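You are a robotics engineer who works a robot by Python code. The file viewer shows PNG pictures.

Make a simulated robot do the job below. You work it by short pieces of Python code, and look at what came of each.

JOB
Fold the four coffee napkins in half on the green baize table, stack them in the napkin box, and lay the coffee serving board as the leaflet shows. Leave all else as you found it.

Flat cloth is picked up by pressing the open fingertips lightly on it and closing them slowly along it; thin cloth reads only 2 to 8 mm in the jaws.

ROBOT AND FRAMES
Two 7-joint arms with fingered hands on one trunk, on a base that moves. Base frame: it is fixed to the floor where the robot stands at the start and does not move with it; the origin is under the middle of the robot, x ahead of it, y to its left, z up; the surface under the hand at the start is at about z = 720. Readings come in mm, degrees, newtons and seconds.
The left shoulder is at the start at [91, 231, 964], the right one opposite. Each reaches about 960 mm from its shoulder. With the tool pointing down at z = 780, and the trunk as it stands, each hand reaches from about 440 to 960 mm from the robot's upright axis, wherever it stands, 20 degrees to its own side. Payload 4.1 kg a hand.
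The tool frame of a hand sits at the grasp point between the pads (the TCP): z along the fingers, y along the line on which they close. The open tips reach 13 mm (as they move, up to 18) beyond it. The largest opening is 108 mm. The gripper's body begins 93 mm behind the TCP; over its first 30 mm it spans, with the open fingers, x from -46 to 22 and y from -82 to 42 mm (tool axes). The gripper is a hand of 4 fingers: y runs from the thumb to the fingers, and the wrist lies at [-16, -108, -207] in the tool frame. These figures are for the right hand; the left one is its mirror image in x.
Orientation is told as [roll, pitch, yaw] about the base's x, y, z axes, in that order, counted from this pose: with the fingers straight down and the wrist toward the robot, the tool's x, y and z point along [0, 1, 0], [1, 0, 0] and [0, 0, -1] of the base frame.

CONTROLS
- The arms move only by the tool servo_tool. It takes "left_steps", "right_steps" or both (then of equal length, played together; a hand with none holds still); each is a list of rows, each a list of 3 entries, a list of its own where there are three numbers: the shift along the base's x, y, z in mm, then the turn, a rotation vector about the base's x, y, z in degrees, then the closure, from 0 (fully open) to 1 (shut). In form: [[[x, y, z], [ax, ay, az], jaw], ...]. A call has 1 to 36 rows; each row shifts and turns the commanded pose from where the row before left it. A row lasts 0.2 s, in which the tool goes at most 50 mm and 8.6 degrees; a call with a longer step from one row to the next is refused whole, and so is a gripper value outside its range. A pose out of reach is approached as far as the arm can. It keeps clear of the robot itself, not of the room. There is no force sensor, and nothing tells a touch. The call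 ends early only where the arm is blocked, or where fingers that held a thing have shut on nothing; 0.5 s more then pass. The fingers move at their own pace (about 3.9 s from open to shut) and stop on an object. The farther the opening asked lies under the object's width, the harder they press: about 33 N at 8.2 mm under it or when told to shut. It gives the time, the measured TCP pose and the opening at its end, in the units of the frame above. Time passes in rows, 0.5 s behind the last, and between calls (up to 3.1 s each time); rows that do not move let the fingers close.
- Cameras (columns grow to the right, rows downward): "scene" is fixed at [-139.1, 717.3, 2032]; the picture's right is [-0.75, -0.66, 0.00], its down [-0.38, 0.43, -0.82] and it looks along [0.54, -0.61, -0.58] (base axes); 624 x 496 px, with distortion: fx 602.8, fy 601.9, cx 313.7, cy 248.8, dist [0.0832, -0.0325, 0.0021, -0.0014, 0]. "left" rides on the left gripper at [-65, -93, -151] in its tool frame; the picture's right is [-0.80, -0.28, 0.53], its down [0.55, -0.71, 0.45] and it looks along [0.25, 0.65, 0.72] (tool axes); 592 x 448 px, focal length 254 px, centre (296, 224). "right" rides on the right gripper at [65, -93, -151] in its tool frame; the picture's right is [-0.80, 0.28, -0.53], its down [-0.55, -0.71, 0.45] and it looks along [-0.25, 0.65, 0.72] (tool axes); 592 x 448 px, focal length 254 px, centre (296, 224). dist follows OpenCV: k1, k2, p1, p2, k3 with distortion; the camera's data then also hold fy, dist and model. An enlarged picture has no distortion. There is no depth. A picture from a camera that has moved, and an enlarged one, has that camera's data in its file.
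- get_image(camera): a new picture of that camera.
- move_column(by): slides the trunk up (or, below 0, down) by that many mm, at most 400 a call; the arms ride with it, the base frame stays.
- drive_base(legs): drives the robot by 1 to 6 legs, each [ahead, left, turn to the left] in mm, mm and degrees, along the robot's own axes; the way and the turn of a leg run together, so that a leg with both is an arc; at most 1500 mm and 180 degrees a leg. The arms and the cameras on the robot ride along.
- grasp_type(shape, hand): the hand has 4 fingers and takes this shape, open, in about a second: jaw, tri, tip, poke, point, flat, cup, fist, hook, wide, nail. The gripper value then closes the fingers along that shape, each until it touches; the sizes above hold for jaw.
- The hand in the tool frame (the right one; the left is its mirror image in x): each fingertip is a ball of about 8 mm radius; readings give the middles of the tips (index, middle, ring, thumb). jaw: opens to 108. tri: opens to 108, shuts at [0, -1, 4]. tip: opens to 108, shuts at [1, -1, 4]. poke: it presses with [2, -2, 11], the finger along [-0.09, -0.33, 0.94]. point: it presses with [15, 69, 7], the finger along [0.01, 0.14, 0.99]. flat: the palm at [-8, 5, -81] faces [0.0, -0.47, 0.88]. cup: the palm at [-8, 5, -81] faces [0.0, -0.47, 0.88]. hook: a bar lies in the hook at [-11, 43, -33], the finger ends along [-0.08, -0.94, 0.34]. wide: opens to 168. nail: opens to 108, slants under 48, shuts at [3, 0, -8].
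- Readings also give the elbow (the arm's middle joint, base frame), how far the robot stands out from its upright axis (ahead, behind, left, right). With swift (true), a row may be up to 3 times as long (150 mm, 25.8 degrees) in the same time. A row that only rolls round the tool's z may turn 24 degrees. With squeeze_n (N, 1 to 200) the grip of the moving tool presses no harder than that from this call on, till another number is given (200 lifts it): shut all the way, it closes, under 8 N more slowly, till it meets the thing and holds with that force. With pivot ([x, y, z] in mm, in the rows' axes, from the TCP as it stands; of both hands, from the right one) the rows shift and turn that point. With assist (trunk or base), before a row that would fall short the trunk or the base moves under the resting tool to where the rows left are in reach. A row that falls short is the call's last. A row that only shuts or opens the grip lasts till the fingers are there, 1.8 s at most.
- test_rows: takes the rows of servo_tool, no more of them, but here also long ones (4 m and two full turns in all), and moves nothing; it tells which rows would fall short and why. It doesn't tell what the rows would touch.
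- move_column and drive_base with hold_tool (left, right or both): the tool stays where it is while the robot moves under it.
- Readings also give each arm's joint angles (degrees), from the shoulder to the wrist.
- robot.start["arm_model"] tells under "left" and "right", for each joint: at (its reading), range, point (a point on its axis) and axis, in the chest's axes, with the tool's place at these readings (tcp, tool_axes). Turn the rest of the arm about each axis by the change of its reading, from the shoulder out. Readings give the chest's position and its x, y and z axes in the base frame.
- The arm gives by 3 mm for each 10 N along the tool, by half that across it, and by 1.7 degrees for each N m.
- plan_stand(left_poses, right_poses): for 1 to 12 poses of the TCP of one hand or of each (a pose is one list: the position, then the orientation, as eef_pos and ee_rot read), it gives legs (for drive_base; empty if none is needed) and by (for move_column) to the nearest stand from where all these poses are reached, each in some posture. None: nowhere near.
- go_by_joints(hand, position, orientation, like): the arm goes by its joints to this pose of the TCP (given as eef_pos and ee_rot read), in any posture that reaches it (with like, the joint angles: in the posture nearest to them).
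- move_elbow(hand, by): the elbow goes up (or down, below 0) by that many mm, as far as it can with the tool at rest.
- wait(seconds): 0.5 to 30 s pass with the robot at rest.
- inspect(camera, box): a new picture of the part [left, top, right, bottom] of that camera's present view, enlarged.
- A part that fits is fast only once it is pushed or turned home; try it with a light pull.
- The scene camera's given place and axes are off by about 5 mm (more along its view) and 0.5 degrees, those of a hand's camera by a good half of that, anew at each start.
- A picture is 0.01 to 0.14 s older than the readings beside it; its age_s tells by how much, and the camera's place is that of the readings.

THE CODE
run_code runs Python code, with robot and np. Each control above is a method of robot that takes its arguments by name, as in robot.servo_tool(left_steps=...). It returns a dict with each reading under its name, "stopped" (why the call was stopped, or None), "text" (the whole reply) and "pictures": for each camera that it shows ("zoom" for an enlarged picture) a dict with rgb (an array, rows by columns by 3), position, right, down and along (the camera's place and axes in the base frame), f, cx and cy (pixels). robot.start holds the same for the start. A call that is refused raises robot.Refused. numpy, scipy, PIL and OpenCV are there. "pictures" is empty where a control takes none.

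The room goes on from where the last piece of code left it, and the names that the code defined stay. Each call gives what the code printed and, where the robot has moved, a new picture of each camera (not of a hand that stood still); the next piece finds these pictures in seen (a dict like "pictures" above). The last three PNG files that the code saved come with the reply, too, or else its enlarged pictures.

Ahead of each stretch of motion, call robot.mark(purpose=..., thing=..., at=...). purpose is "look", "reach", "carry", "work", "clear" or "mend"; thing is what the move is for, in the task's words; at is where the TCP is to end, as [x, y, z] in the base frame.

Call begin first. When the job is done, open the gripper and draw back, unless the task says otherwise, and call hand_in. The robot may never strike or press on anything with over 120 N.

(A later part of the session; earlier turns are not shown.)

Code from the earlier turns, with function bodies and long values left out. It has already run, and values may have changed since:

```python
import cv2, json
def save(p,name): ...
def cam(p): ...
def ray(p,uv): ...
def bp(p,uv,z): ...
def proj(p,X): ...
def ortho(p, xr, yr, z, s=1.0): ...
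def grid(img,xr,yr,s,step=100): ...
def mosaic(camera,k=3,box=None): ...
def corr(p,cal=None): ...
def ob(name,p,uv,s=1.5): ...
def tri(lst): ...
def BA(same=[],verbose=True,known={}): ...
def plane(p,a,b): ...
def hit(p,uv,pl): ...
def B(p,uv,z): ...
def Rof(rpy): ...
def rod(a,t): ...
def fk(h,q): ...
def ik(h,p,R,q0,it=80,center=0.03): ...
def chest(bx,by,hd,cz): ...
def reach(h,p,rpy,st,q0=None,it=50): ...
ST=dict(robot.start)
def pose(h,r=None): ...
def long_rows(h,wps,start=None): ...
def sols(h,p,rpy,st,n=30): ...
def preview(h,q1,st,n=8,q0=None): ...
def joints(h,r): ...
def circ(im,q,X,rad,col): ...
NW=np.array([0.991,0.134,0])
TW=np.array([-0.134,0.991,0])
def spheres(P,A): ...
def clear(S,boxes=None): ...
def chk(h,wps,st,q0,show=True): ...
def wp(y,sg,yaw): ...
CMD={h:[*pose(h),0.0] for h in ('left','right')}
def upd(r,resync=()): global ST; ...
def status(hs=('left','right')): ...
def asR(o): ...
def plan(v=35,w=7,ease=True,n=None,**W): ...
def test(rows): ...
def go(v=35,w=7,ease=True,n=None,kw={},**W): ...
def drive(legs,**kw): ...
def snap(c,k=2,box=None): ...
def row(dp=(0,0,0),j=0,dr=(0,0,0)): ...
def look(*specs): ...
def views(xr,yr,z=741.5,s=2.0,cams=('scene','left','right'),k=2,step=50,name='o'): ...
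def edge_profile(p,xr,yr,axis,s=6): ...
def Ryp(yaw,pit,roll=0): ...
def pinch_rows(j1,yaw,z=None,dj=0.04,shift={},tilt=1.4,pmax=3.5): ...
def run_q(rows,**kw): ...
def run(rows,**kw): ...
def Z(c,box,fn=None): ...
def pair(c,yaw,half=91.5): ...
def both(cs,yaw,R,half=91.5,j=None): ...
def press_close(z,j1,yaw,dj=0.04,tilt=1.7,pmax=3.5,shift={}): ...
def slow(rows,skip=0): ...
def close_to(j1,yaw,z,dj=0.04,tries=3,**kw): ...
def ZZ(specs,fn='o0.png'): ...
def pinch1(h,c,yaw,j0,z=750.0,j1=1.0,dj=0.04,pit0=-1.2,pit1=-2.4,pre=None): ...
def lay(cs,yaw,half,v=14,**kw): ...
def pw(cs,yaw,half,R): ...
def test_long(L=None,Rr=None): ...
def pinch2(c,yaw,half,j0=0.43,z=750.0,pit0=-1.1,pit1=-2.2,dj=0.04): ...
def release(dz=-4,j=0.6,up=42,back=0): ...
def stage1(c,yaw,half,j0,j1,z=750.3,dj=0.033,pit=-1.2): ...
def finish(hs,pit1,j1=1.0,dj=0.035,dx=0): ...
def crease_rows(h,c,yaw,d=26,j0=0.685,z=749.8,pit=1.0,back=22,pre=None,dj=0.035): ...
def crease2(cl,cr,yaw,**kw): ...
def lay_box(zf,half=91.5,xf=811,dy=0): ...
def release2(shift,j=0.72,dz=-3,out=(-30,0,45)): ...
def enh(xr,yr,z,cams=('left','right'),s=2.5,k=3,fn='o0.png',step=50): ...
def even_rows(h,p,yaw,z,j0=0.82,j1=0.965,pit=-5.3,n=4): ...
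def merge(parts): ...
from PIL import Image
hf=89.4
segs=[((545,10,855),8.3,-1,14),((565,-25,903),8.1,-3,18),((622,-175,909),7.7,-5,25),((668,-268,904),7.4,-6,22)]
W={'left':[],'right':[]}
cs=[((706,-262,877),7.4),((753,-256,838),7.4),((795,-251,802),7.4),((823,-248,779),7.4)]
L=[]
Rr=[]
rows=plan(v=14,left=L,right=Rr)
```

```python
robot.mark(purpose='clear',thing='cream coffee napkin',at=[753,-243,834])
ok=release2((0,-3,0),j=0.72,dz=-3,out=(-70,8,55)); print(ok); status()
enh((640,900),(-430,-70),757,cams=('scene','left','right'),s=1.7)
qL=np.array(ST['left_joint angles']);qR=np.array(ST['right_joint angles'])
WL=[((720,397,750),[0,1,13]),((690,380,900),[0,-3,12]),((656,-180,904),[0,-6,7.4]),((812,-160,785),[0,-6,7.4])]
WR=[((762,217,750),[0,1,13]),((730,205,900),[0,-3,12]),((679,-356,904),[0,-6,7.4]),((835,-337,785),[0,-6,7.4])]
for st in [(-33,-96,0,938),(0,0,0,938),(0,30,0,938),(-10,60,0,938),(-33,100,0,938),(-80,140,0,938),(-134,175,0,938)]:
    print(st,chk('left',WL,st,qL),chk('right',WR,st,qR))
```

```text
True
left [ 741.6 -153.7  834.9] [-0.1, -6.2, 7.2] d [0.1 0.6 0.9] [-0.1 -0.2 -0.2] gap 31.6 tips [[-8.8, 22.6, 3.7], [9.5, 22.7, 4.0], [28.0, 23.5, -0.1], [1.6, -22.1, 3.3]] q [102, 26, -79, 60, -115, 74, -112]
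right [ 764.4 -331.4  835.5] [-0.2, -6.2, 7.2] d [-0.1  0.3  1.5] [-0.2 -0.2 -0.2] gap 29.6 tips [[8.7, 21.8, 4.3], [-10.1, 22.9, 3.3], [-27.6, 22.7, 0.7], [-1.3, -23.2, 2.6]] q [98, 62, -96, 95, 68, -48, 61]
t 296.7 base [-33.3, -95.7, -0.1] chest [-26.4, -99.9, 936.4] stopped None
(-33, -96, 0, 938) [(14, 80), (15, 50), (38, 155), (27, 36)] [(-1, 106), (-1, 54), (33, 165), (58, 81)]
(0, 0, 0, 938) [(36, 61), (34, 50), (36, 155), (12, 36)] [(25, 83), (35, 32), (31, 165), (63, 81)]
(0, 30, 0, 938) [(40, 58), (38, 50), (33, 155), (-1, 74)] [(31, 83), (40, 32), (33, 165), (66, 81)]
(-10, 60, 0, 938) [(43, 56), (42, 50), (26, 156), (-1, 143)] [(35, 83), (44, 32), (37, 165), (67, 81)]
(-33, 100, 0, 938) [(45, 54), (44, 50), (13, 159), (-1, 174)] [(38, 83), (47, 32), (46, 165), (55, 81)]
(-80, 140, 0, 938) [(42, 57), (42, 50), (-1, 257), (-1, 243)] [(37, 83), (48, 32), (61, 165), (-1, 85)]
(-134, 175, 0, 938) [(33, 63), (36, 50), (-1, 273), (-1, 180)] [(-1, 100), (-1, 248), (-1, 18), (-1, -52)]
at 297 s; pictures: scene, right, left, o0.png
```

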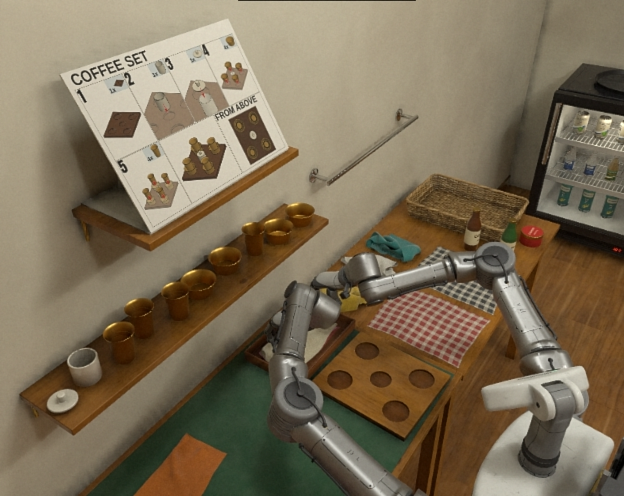

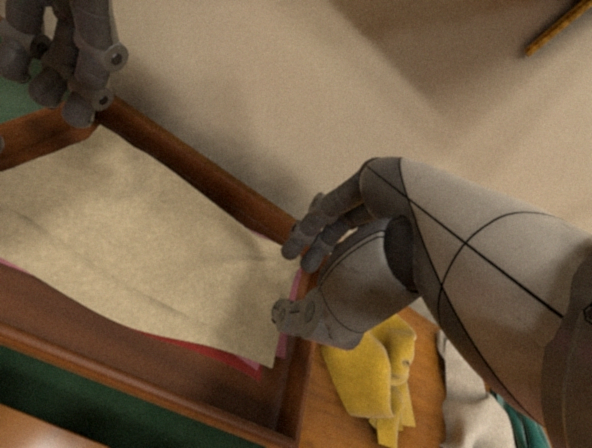

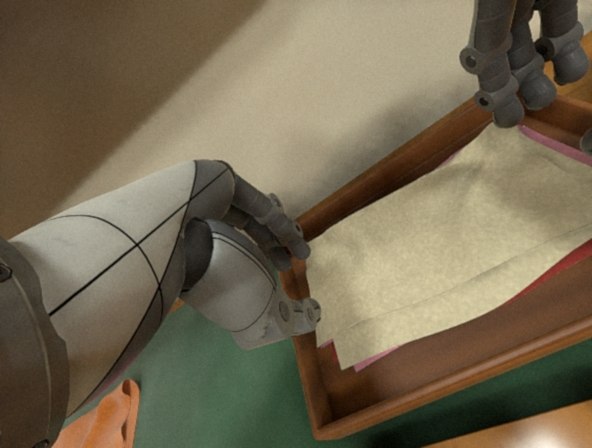

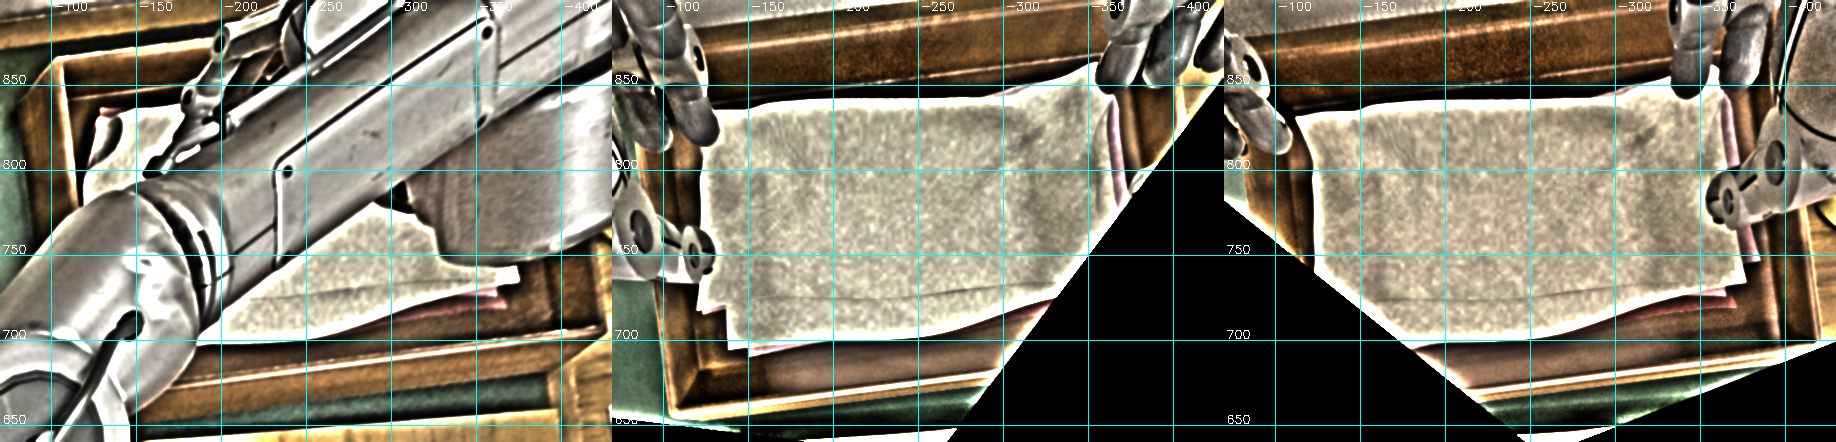

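```python
stD=(0,-8,0,938)
WL=[((775,-66,835),[0,-6,7.4]),((740,170,822),[0,-3,10]),((716,397,798),[0,1,13]),((700,392,750),[0,1,13]),((680,380,903),[0,-3,12]),((650,100,908),[0,-3,10]),((656,-180,904),[0,-6,7.4]),((812,-160,785),[0,-6,7.4])]
WR=[((797,-243,835),[0,-6,7.4]),((772,-10,822),[0,-3,10]),((758,219,798),[0,1,13]),((740,214,750),[0,1,13]),((718,205,903),[0,-3,12]),((680,-78,908),[0,-3,10]),((679,-356,904),[0,-6,7.4]),((835,-337,785),[0,-6,7.4])]
print(chk('left',WL,stD,qL));print(chk('right',WR,stD,qR))
print({k:v for k,v in ST.items() if 'stand' in k or 'out' in k})
enh((540,820),(130,470),745,cams=('scene',),s=2.5)
```

```text
[(46, 20), (51, 16), (32, 27), (38, 69), (34, 59), (39, 117), (38, 155), (17, 35)]
[(50, 70), (51, 58), (24, 44), (27, 94), (35, 42), (32, 117), (30, 165), (63, 81)]
{'stands out': [860.0, 290.0, 320.0, 540.0], "left joints allow a turn about the tool's z of": [40.0, -50.0], "right joints allow a turn about the tool's z of": [30.0, -90.0]}
at 297 s; pictures: o0.png
```

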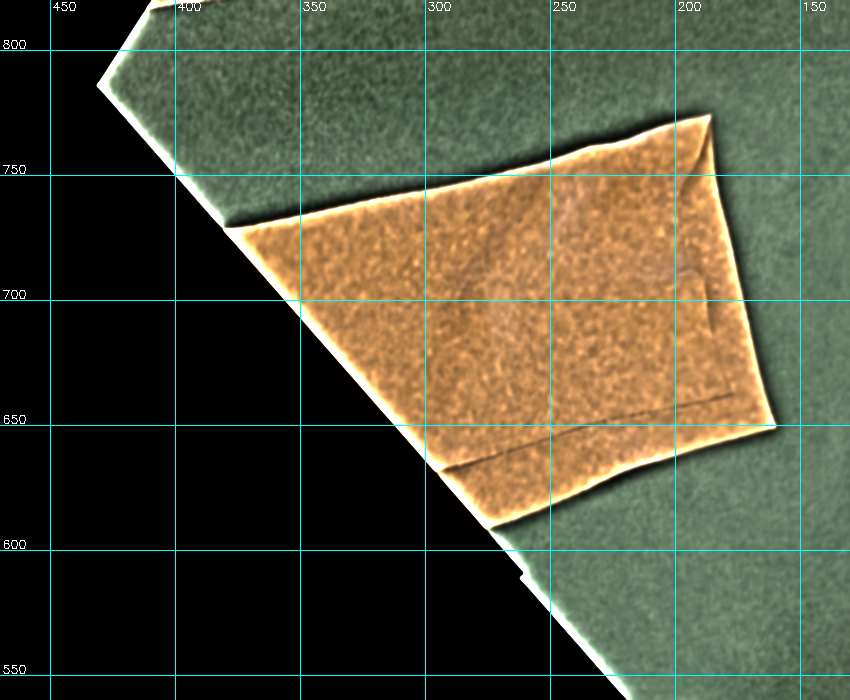

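```python
robot.mark(purpose='reach',thing='orange coffee napkin',at=[727,306,796])
Rg=Ryp(13,1.0); off=np.array([33,88,0])
W=dict(left=[((690,40,825),Ryp(9,-3),0.70),(np.array((707,395,796))-off,Rg,0.685)],
       right=[((722,-138,825),Ryp(9,-3),0.70),(np.array((748,218,796))-off,Rg,0.685)])
rows=plan(v=38,**W)
if test(rows):
    ok=run_q(rows); print(ok); status()
    if ok:
        drive([[33,88,0]]); status()
enh((540,820),(130,470),745,cams=('scene','left','right'),s=1.8)
```

```text
14 rows: every row is in reach
True
left [674.3 306.8 796.8] [0.0, 0.8, 13.0] d [ 0.3 -0.2  0.8] [ 0.  -0.2 -0. ] gap 35.4 tips [[-8.6, 24.4, 4.9], [10.4, 25.4, 4.4], [27.6, 24.7, 0.9], [2.5, -25.2, 3.1]] q [83, 79, -78, 84, -101, 60, -138]
right [714.9 130.8 796.3] [-0.1, 0.8, 13.0] d [-0.1  0.8  0.3] [-0.1 -0.2  0. ] gap 33.0 tips [[8.7, 24.1, 4.9], [-9.9, 24.0, 4.6], [-27.9, 24.8, 0.9], [-2.2, -24.9, 2.3]] q [106, 4, -91, 56, 77, -61, 68]
t 300.8 base [-33.3, -95.7, -0.1] chest [-26.6, -96.4, 937.4] stopped None
left [706.8 394.8 795.6] [0.0, 1.2, 13.0] d [0. 0. 0.] [0. 0. 0.] gap 35.4 tips [[-8.6, 24.4, 4.9], [10.4, 25.4, 4.4], [27.6, 24.7, 0.9], [2.5, -25.2, 3.1]] q [83, 79, -78, 84, -101, 60, -139]
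right [747.6 218.7 796. ] [-0.2, 0.9, 13.0] d [0. 0. 0.] [0. 0. 0.] gap 33.0 tips [[8.7, 24.1, 4.9], [-9.9, 24.0, 4.6], [-27.9, 24.8, 0.9], [-2.2, -24.9, 2.3]] q [106, 4, -90, 56, 77, -61, 68]
t 302.2 base [4.4, -10.8, -0.5] chest [6.2, -9.0, 937.3] stopped None
at 302 s; pictures: scene, right, left, o0.png
```

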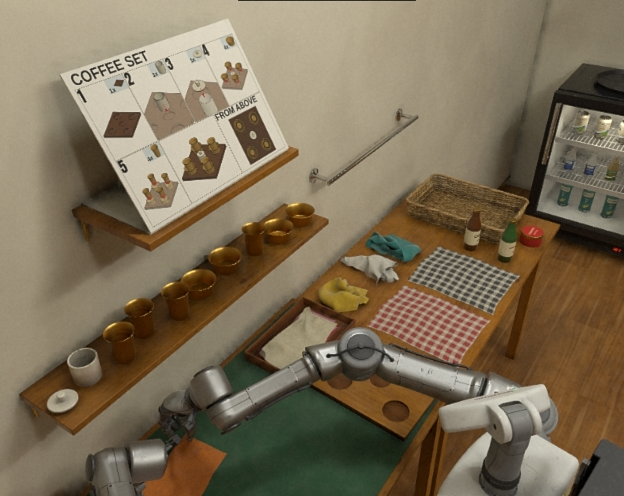

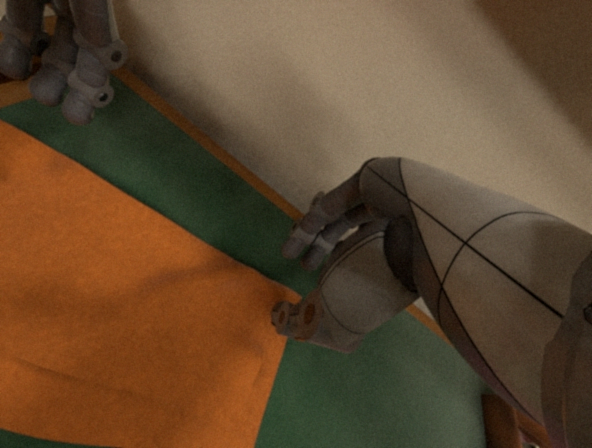

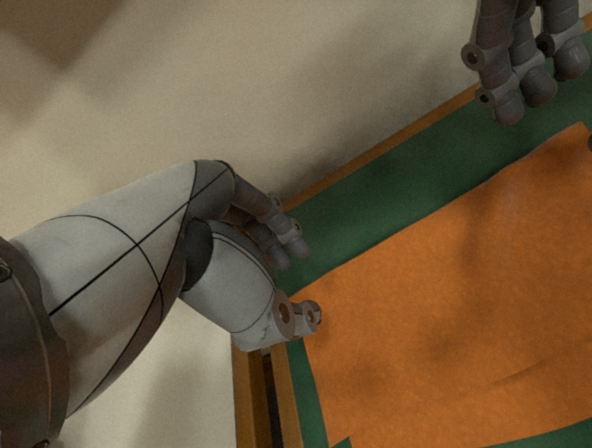

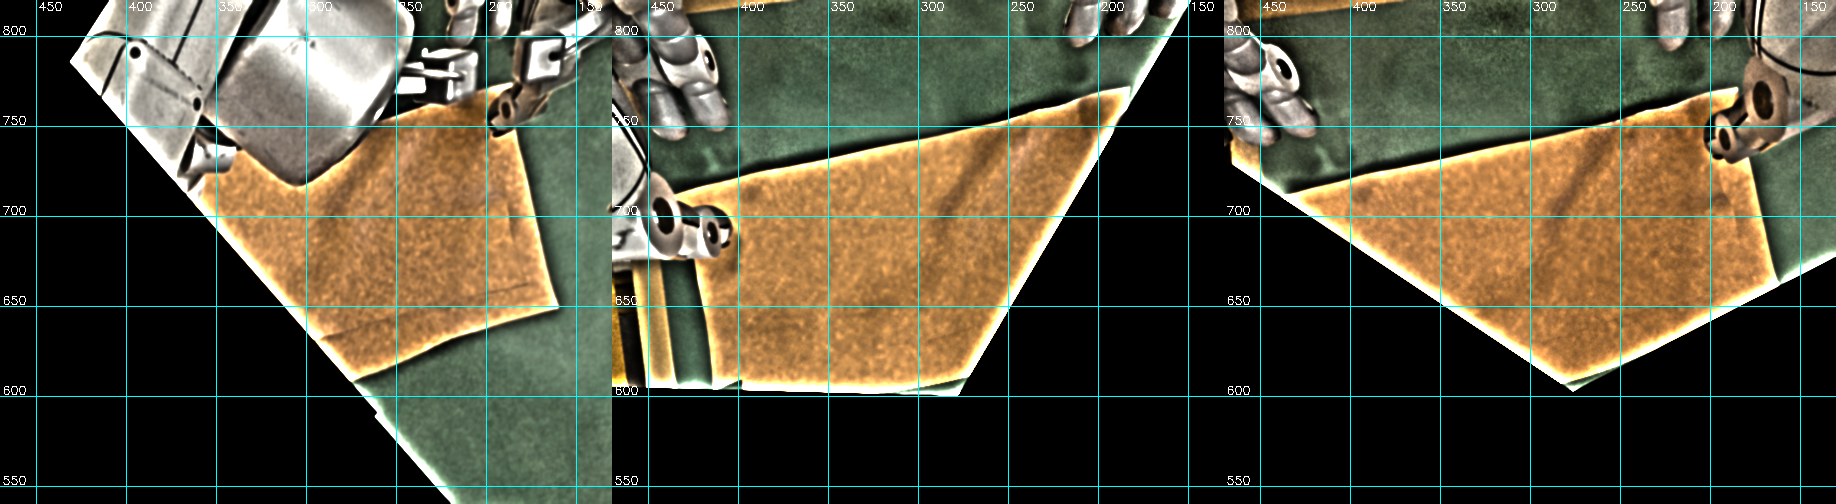

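```python
robot.mark(purpose='reach',thing='orange coffee napkin',at=[716,301,750])
rows=crease2((718,394),(759,219),13)
ok=run_q(rows,squeeze_n=16); print(ok); status()
robot.mark(purpose='carry',thing='orange coffee napkin',at=[820,-250,784])
pl,pr=CMD['left'][0].copy(),CMD['right'][0].copy()
ok=run_q(plan(v=10,left=[(pl+[-6,-1,40],None)],right=[(pr+[-6,-1,40],None)])); print(ok); status()
ZZ([('right',[220,220,360,340]),('left',[460,70,592,200]),('left',[250,220,370,340])],'o1.png')
```

```text
True
left [695.3 387.4 753.1] [-0.1, 1.0, 13.0] d [-0.3 -1.4  3.3] [-0.1 -0.   0. ] gap 8.2 tips [[-9.1, 10.9, 3.8], [9.7, 10.6, 3.4], [28.3, 7.7, 0.3], [-1.7, -3.5, 0.9]] q [79, 79, -78, 87, -105, 57, -134]
right [735.9 212.8 751.8] [-0.1, 0.7, 12.9] d [-0.7 -1.   2. ] [-0.  -0.3 -0.1] gap 12.6 tips [[8.1, 11.1, 2.5], [-9.8, 13.5, 3.2], [-27.7, 8.2, -1.2], [2.2, -2.6, -0.8]] q [102, 6, -93, 62, 72, -59, 74]
t 306.1 base [4.4, -10.9, -0.5] chest [5.2, -10.3, 937.5] stopped None
True
left [688.6 387.1 790.1] [0.0, 1.1, 13.0] d [-1.  -0.7  0.3] [-0.   0.1  0. ] gap 0.3 tips [[-10.6, 10.3, 5.6], [10.3, 8.2, 3.8], [27.0, 2.7, 0.9], [-1.9, -3.8, 1.4]] q [82, 81, -77, 88, -103, 61, -136]
right [730.  211.7 790. ] [-0.1, 0.8, 13.0] d [-0.6 -1.1  0.2] [-0.1 -0.2  0. ] gap 7.5 tips [[7.9, 9.3, 4.6], [-10.1, 11.9, 3.8], [-27.4, 5.9, -0.5], [2.9, -4.5, -0.5]] q [105, 8, -90, 64, 74, -62, 73]
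t 308.5 base [4.4, -10.9, -0.5] chest [5.8, -10.0, 937.5] stopped None
at 309 s; pictures: scene, right, left, o1.png
```

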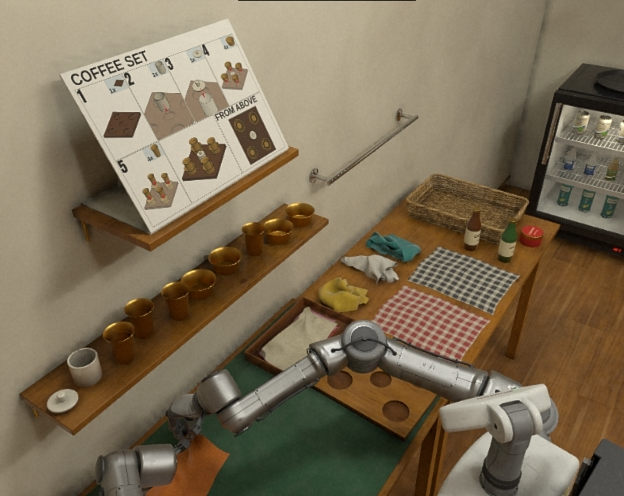

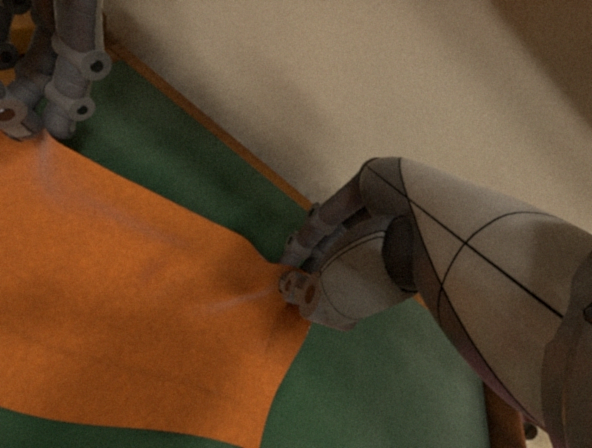

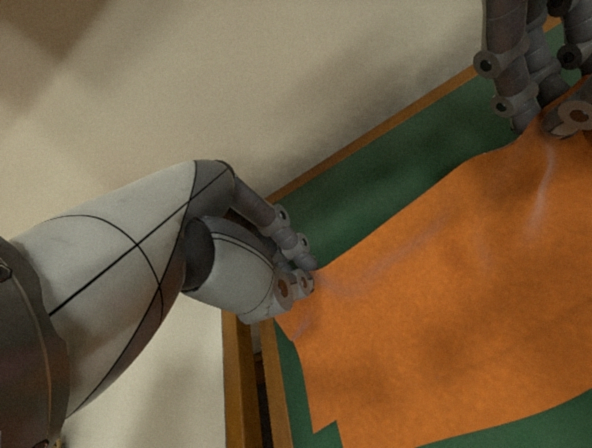

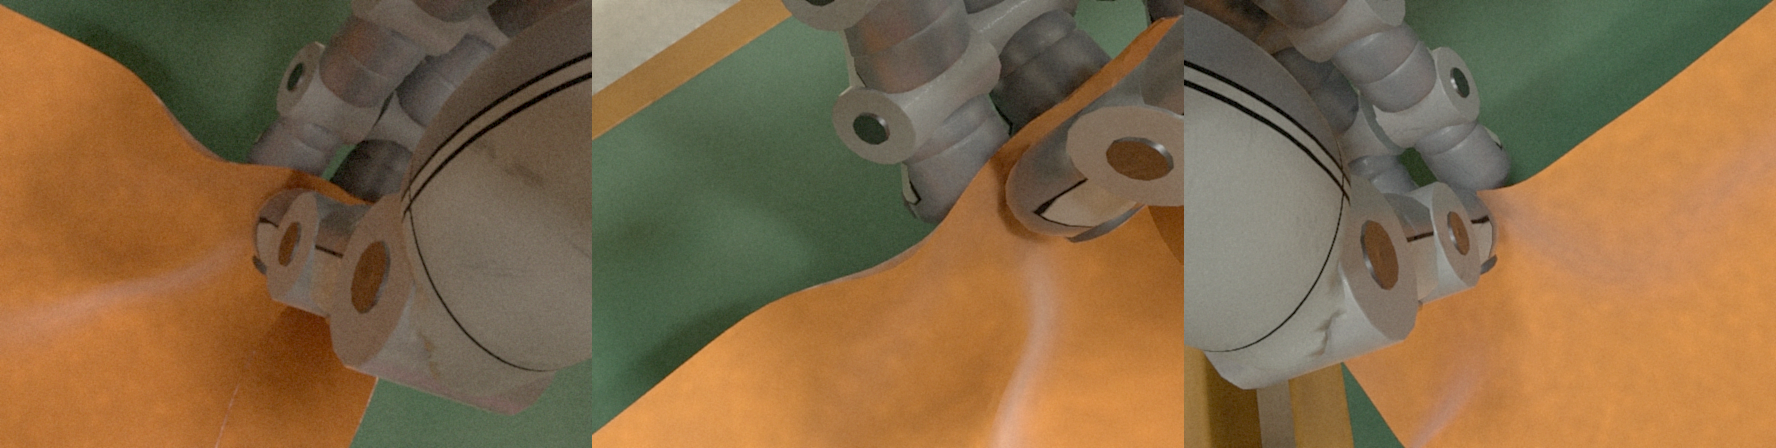

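```python
hf=89.0
segs=[((695,296,852),13,-1,13),((672,265,903),12,-3,16),((655,20,911),9.5,-4,26),((660,-160,911),8,-5,26),((668,-268,907),7.4,-6,20)]
W={'left':[],'right':[]}
for c,yw,pt,v in segs:
    a,b=pair(c,yw,hf); W['left'].append((a,Ryp(yw,pt),None,v)); W['right'].append((b,Ryp(yw,pt),None,v))
rows=plan(v=22,**W)
if test(rows): ok=run_q(rows); print(ok); status()
```

```text
33 rows: every row is in reach
True
left [ 656.1 -179.9  907.8] [0.0, -6.1, 7.3] d [-0.4 -0.2  0.8] [ 0.  -0.1 -0.1] gap 0.3 tips [[-9.6, 8.8, 5.6], [10.1, 7.2, 3.8], [28.3, 1.5, 1.0], [-1.9, -3.8, 1.4]] q [113, 18, -76, 66, -111, 87, -101]
right [ 678.7 -355.8  907.9] [-0.1, -6.0, 7.4] d [-0.8  0.5  0.9] [-0.1 -0.  -0. ] gap 7.5 tips [[7.9, 9.3, 4.6], [-10.1, 11.9, 3.8], [-27.4, 5.9, -0.5], [2.9, -4.5, -0.5]] q [100, 86, -90, 115, 77, -53, 51]
t 316.4 base [4.4, -10.9, -0.5] chest [5.5, -14.3, 937.0] stopped None
at 317 s; pictures: scene, right, left
```

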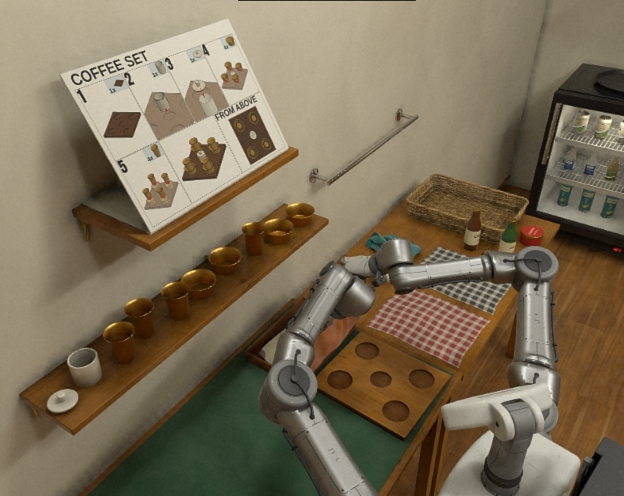

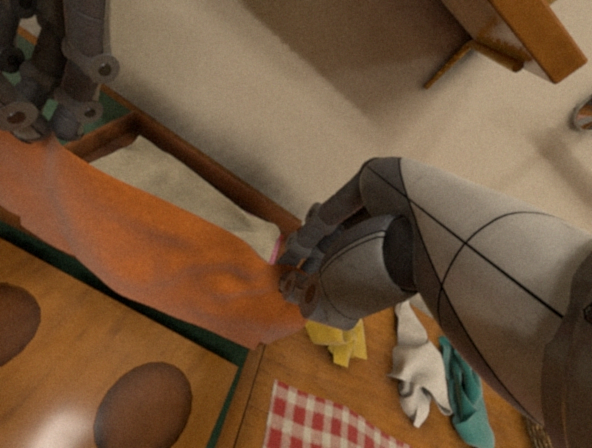

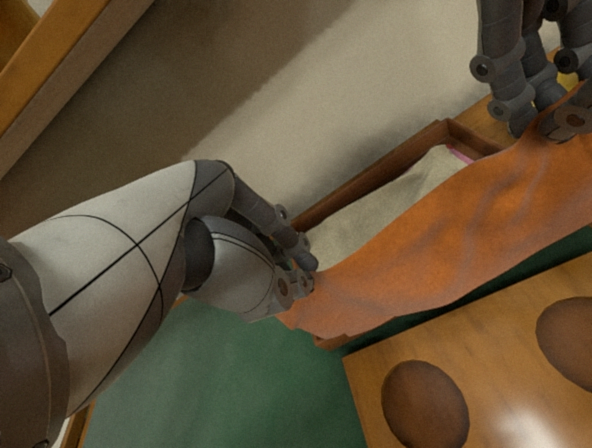

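```python
robot.mark(purpose='carry',thing='orange coffee napkin',at=[823,-251,783])
cs=[((706,-263,880),7.0),((753,-258,842),6),((795,-254,806),5),((823,-251,783),4)]
L=[];Rr=[]
for c,yw in cs:
    a,b=pair(c,yw,hf); L.append((a,None)); Rr.append((b,None))
rows=plan(v=14,left=L,right=Rr)
if test(rows): ok=run_q(rows); print(ok); status()
views((640,900),(-430,-70),z=760,s=1.7)
```

```text
17 rows: every row is in reach
True
left [ 816.7 -162.7  783.5] [0.0, -6.1, 7.3] d [-0.1 -0.5  0.5] [ 0.  -0.1 -0.1] gap 0.7 tips [[-9.6, 8.8, 5.6], [10.1, 7.2, 3.8], [28.3, 1.5, 1.0], [-1.9, -3.8, 1.4]] q [101, 3, -78, 24, -116, 65, -124]
right [ 828.6 -339.9  783.2] [0.3, -6.2, 7.3] d [-0.6 -0.1  0.2] [ 0.3 -0.2 -0.1] gap 7.5 tips [[7.9, 9.3, 4.6], [-10.1, 11.9, 3.8], [-27.7, 6.0, 0.3], [2.9, -4.5, -0.5]] q [88, 64, -93, 84, 73, -40, 46]
t 321.4 base [4.4, -10.9, -0.5] chest [6.4, -14.3, 937.4] stopped None
at 321 s; pictures: scene, right, left, o0.png
```

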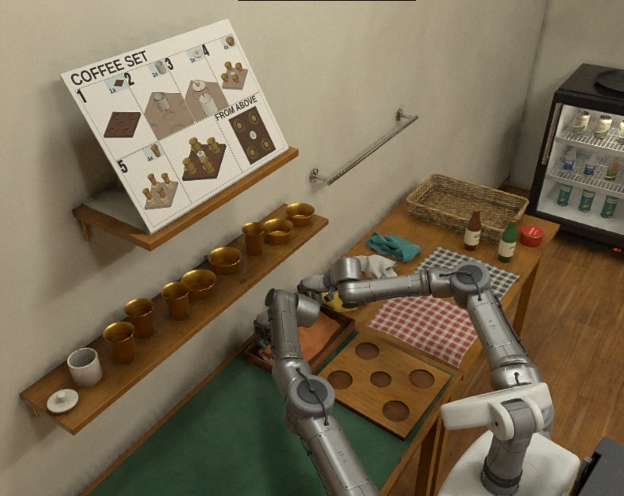

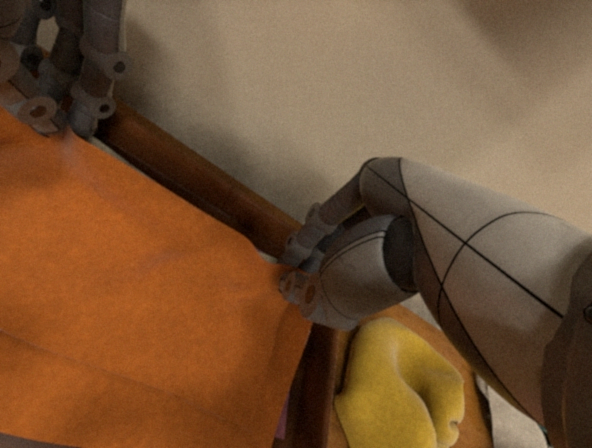

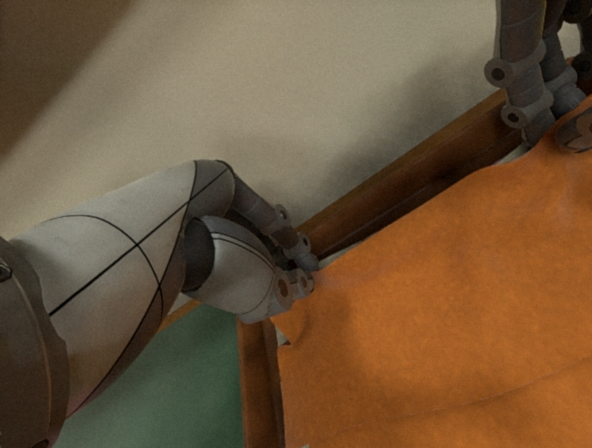

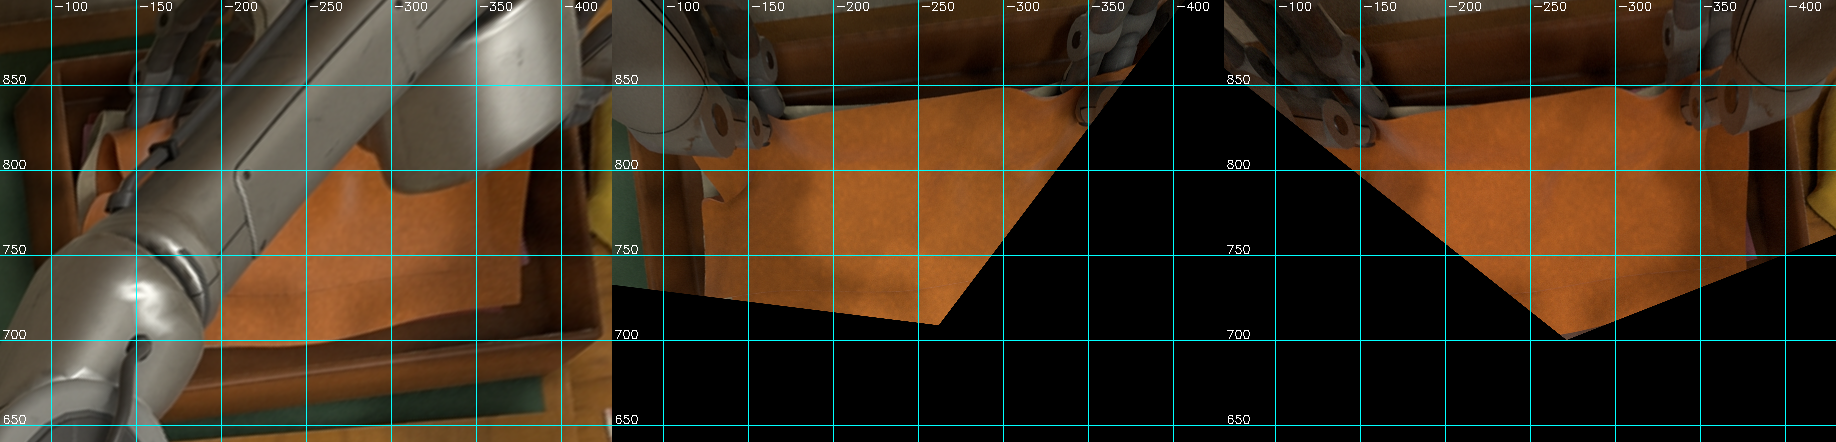

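```python
robot.mark(purpose='clear',thing='orange coffee napkin',at=[743,-243,838])
ok=release2((0,0,0),j=0.72,dz=-4,out=(-80,8,55)); print(ok); status()
enh((640,900),(-430,-70),760,cams=('scene','left','right'),s=1.7)
```

```text
True
left [ 735.5 -154.2  838.8] [0.0, -6.2, 7.3] d [-1.3  0.   0.8] [ 0.  -0.2 -0.1] gap 30.3 tips [[-9.4, 21.7, 4.3], [9.6, 22.9, 3.7], [28.4, 23.1, 0.4], [0.7, -23.8, 2.6]] q [105, 16, -78, 56, -116, 78, -107]
right [ 748.5 -331.7  838.7] [0.3, -6.2, 7.3] d [-0.7  0.1  0.7] [ 0.3 -0.2 -0.1] gap 27.9 tips [[7.9, 23.1, 4.5], [-9.9, 23.3, 3.8], [-27.3, 23.0, 0.2], [-0.6, -24.2, 3.9]] q [94, 75, -94, 104, 69, -46, 55]
t 326.2 base [4.4, -11.0, -0.5] chest [6.2, -14.2, 937.3] stopped None
at 326 s; pictures: scene, right, left, o0.png
```

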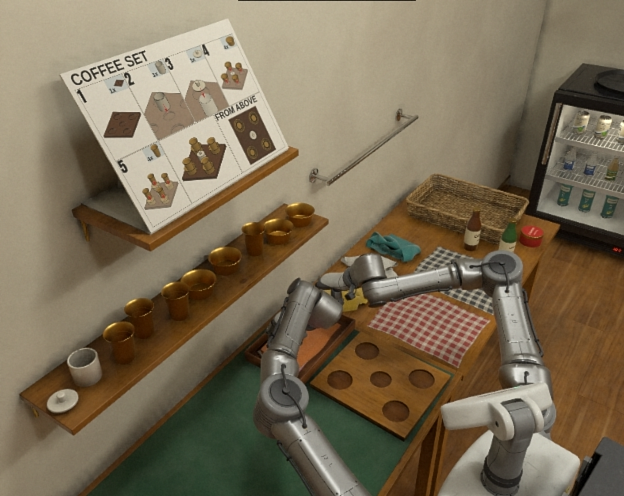

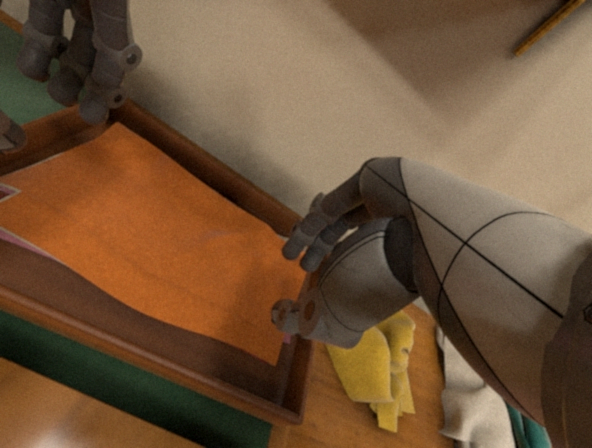

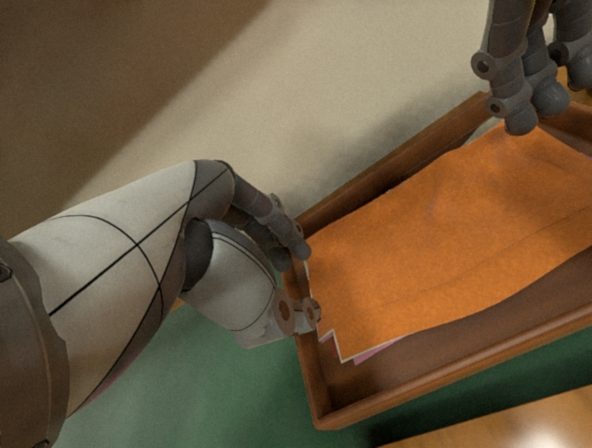

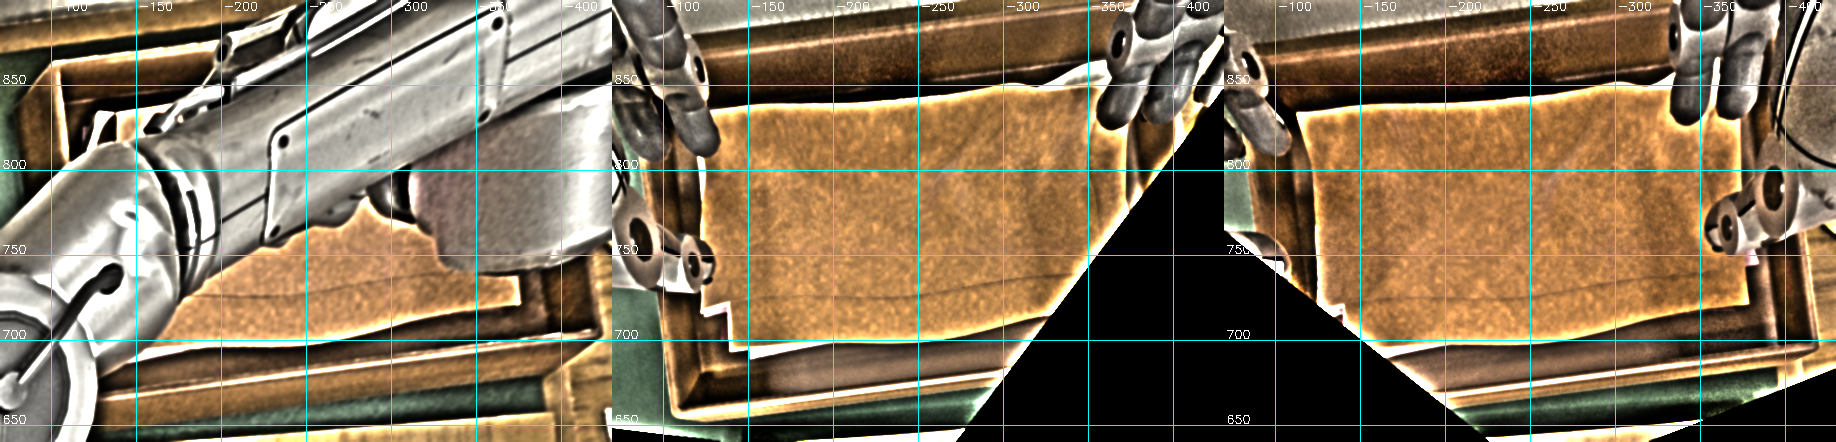

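```python
look(('scene',[60,15,310,145]),('scene',[110,110,300,240]))
ZZ([('scene',[15,330,135,430]),('scene',[95,255,225,370]),('scene',[195,190,335,290])],'o2.png')
```

```text
at 326 s; pictures: o0.png, o1.png, o2.png
```

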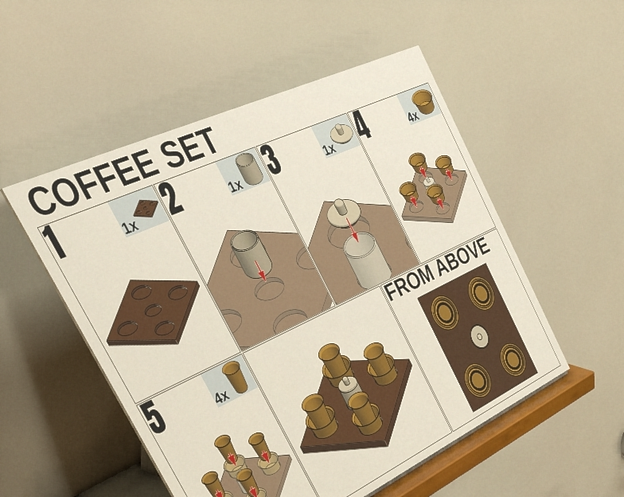

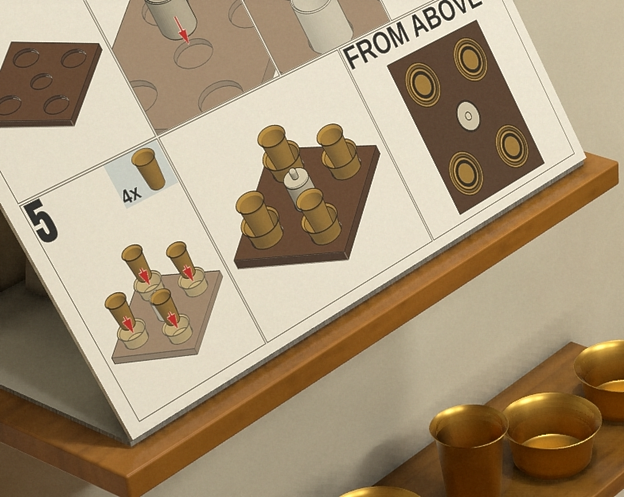

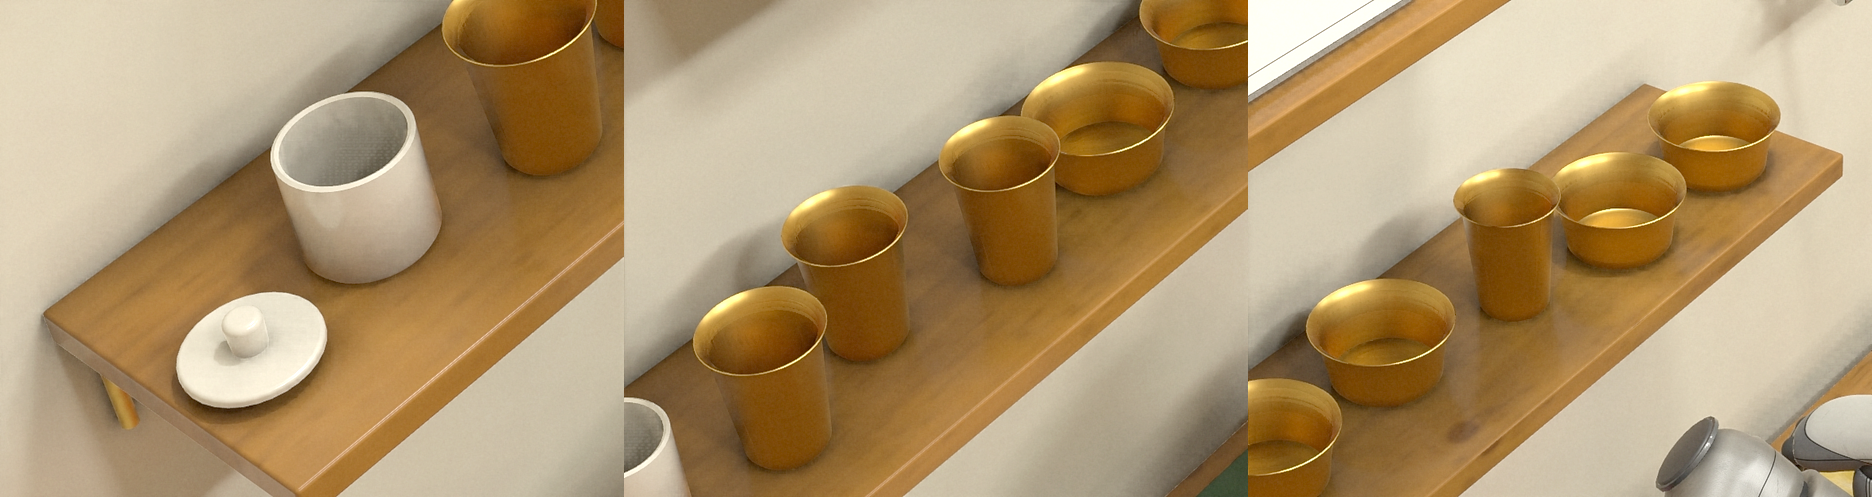

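```python
sc=dict(robot.get_image(camera='scene')['pictures']['scene']); sc['cam']='scene'
IT={'lid':[758,442,8,29.5,29.5],'pot':[775,378,62,29,29],'t1':[761,300,85,31,22],'t2':[793,229,85,31,22],'t3':[781,143,85,31,22],'b1':[819,55,42,42,33],'b2':[843,-52,42,42,33],'t4':[832,-142,85,31,22],'b3':[838,-236,42,42,33],'b4':[853,-340,42,42,33]}
ZS=1097.
def cpts(c,z,r,n=72,a0=0,a1=360):
    a=np.radians(np.linspace(a0,a1,n)); return np.c_[c[0]+r*np.cos(a),c[1]+r*np.sin(a),np.full(n,float(z))]
def zoom_at(cam,full,X,w=104):
    uv=proj(corr(full),np.array(X,float))[0]; H,Wd=full['rgb'].shape[:2]; h=w*H/Wd
    l=float(np.clip(uv[0]-w/2,0,Wd-w)); t=float(np.clip(uv[1]-h/2,0,H-h))
    return Z(cam,[l,t,l+w,t+h])
def overlay(p,curves,crop=None,g=0.8):
    im=np.clip((p['rgb']/255.)**g*255*1.05,0,255).astype('uint8').copy(); q=corr(p)
    for C,col in curves:
        uv=proj(q,C)
        for u in uv: cv2.circle(im,(int(round(u[0]*16)),int(round(u[1]*16))),12,col,-1,cv2.LINE_AA,4)
    return im
ZI={k:zoom_at('scene',sc,(v[0],v[1],ZS+v[2]/2)) for k,v in IT.items()}
def sheet(keys,fn):
    ims=[]
    for k in keys:
        v=IT[k]; im=overlay(ZI[k],[(cpts(v,ZS+v[2],v[3],48),(0,255,255)),(cpts(v,ZS,v[4],48),(255,0,255))])
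        u=proj(corr(ZI[k]),np.array([v[0],v[1],ZS+v[2]/2]))[0]; x0=int(np.clip(u[0]-170,0,624-340)); y0=int(np.clip(u[1]-190,0,496-380))
        ims.append(im[y0:y0+380,x0:x0+340])
    Image.fromarray(np.vstack([np.hstack(ims[:5]),np.hstack(ims[5:])])).save(fn)
sheet(list(IT),'o0.png'); print(ZI['pot']['rgb'].shape,ZI['pot']['f'])
```

```text
(497, 624, 3) 3647.2
at 326 s; pictures: o0.png
```

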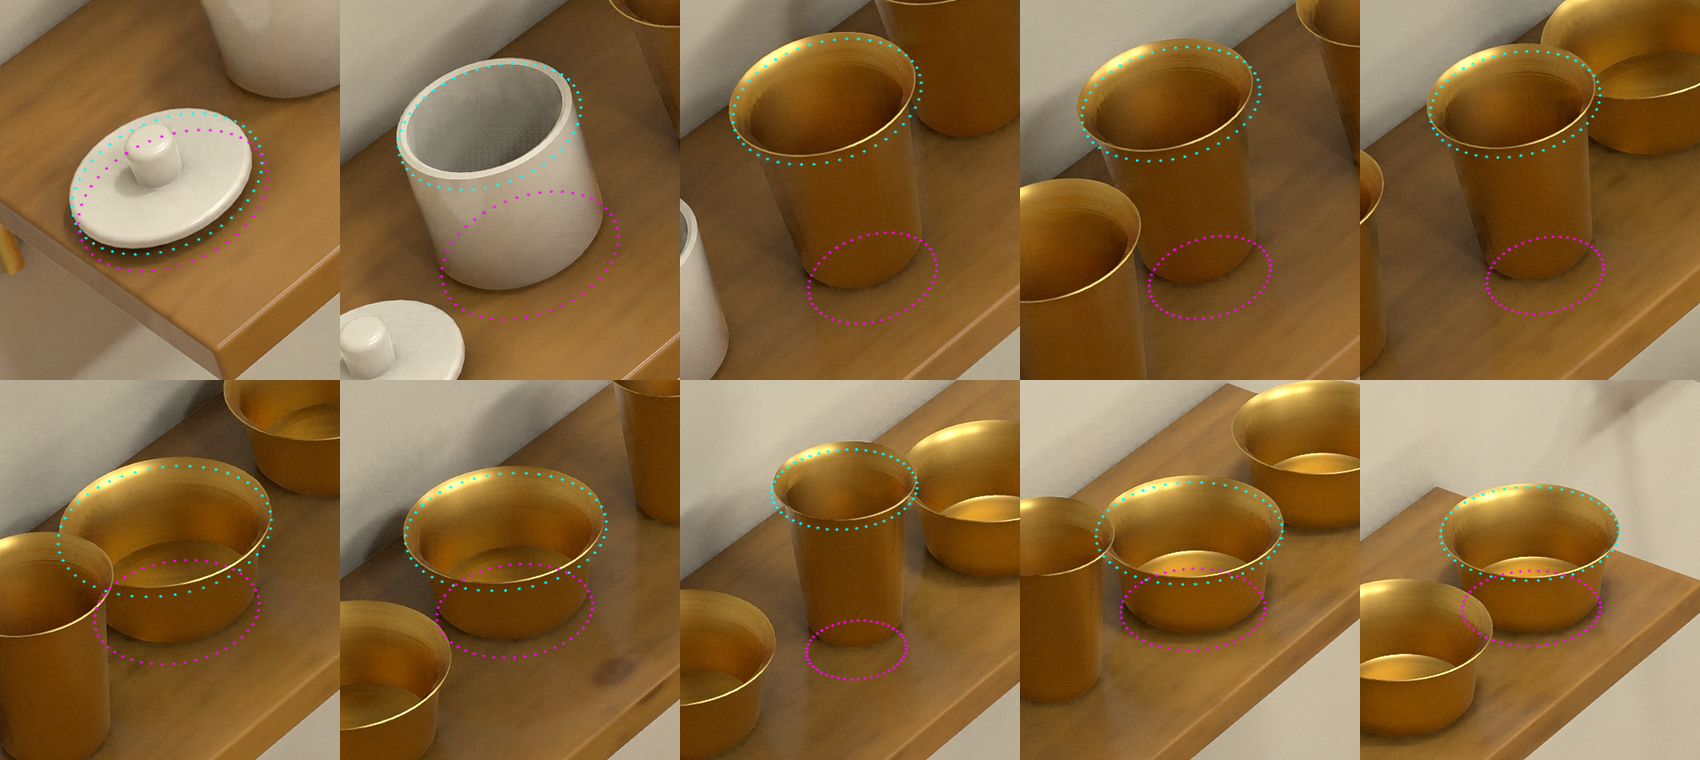

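```python
from scipy.optimize import least_squares
from scipy.ndimage import map_coordinates
def edge_pts(p,C,rad=8,sig=1.2,closed=False,sign=0):
    q=corr(p); uv=proj(q,C); t=np.gradient(uv,axis=0); t/=np.linalg.norm(t,axis=1)[:,None]; n=np.c_[t[:,1],-t[:,0]]
    im=cv2.GaussianBlur(np.log(p['rgb'].astype(np.float32)+12),(0,0),sig)
    s=np.arange(-rad,rad+.01,.25); P=uv[:,None,:]+s[None,:,None]*n[:,None,:]
    V=np.stack([np.mean([map_coordinates(im[...,c],[P[...,1]+k*t[:,1:2],P[...,0]+k*t[:,0:1]],order=1,mode='nearest') for k in (-2,-1,0,1,2)],axis=0) for c in range(3)],-1)
    G=np.linalg.norm(np.gradient(V,axis=1),axis=-1)*np.exp(-(s/rad)**2*0.7); i=G.argmax(1)
    H,Wd=im.shape[:2]; E=P[np.arange(len(i)),i]; ok=(E[:,0]>2)&(E[:,1]>2)&(E[:,0]<Wd-3)&(E[:,1]<H-3)
    return E,n,ok
def near_arc(p,c,half=65):
    d=corr(p)['position'][:2]-np.array(c[:2]); a=np.degrees(np.arctan2(d[1],d[0])); return a-half,a+half
def fit_item(p,v,rads=(9,6,4,3),base=True):
    v=np.array(v,float); q=corr(p)
    def cur(v):
        a0,a1=near_arc(p,v0); return [cpts(v,ZS+v[2],v[3],90),cpts(v,ZS+1,v[4],40,a0,a1)]
    for rad in rads:
        v0=v.copy(); E=[edge_pts(p,C,rad) for C in cur(v)]
        f=lambda w:np.concatenate([(((proj(q,C)-e)*n).sum(1))[ok] for C,(e,n,ok) in zip(cur(w),E)])
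        r=least_squares(f,v,loss='cauchy',f_scale=1.0); v=r.x
    return v,np.median(abs(r.fun))
H0={'p':52,'t':74,'b':35,'l':8}
for k,v in IT.items():
    if k=='lid': continue
    q=corr(ZI[k]); u=proj(q,np.array([v[0],v[1],ZS+v[2]]))[0]+[-2,-7]; h=H0[k[0]]; c=B(ZI[k],u,ZS+h); c=np.ravel(c)
    w,e=fit_item(ZI[k],[c[0],c[1],h,v[3]-.5,{'p':28,'t':21,'b':32}[k[0]]]); IT[k]=list(w); print(k,w.round(1),round(e,2),'n,t',(w[:2]@NW[:2]).round(0),(w[:2]@TW[:2]).round(0))
sheet(list(IT),'o0.png')
```

```text
pot [786.6 374.6  55.3  28.2  27. ] 0.02 n,t 830.0 266.0
t1 [776.4 293.8  75.1  30.8  20.4] 0.25 n,t 809.0 187.0
t2 [806.  223.8  78.9  30.5  19. ] 0.2 n,t 829.0 114.0
t3 [795.5 134.7  76.5  30.8  21.2] 0.28 n,t 806.0 27.0
b1 [828.2  47.7  37.3  42.5  31.9] 0.26 n,t 827.0 -64.0
b2 [852.  -58.2  37.8  42.4  31.3] 0.25 n,t 837.0 -172.0
t4 [ 849.9 -158.2   73.8   30.7   23.8] 0.25 n,t 821.0 -271.0
b3 [ 845.6 -244.4   38.2   42.4   31.2] 0.25 n,t 805.0 -356.0
b4 [ 859.6 -347.5   37.8   41.9   31.6] 0.27 n,t 805.0 -460.0
at 326 s; pictures: o0.png
```

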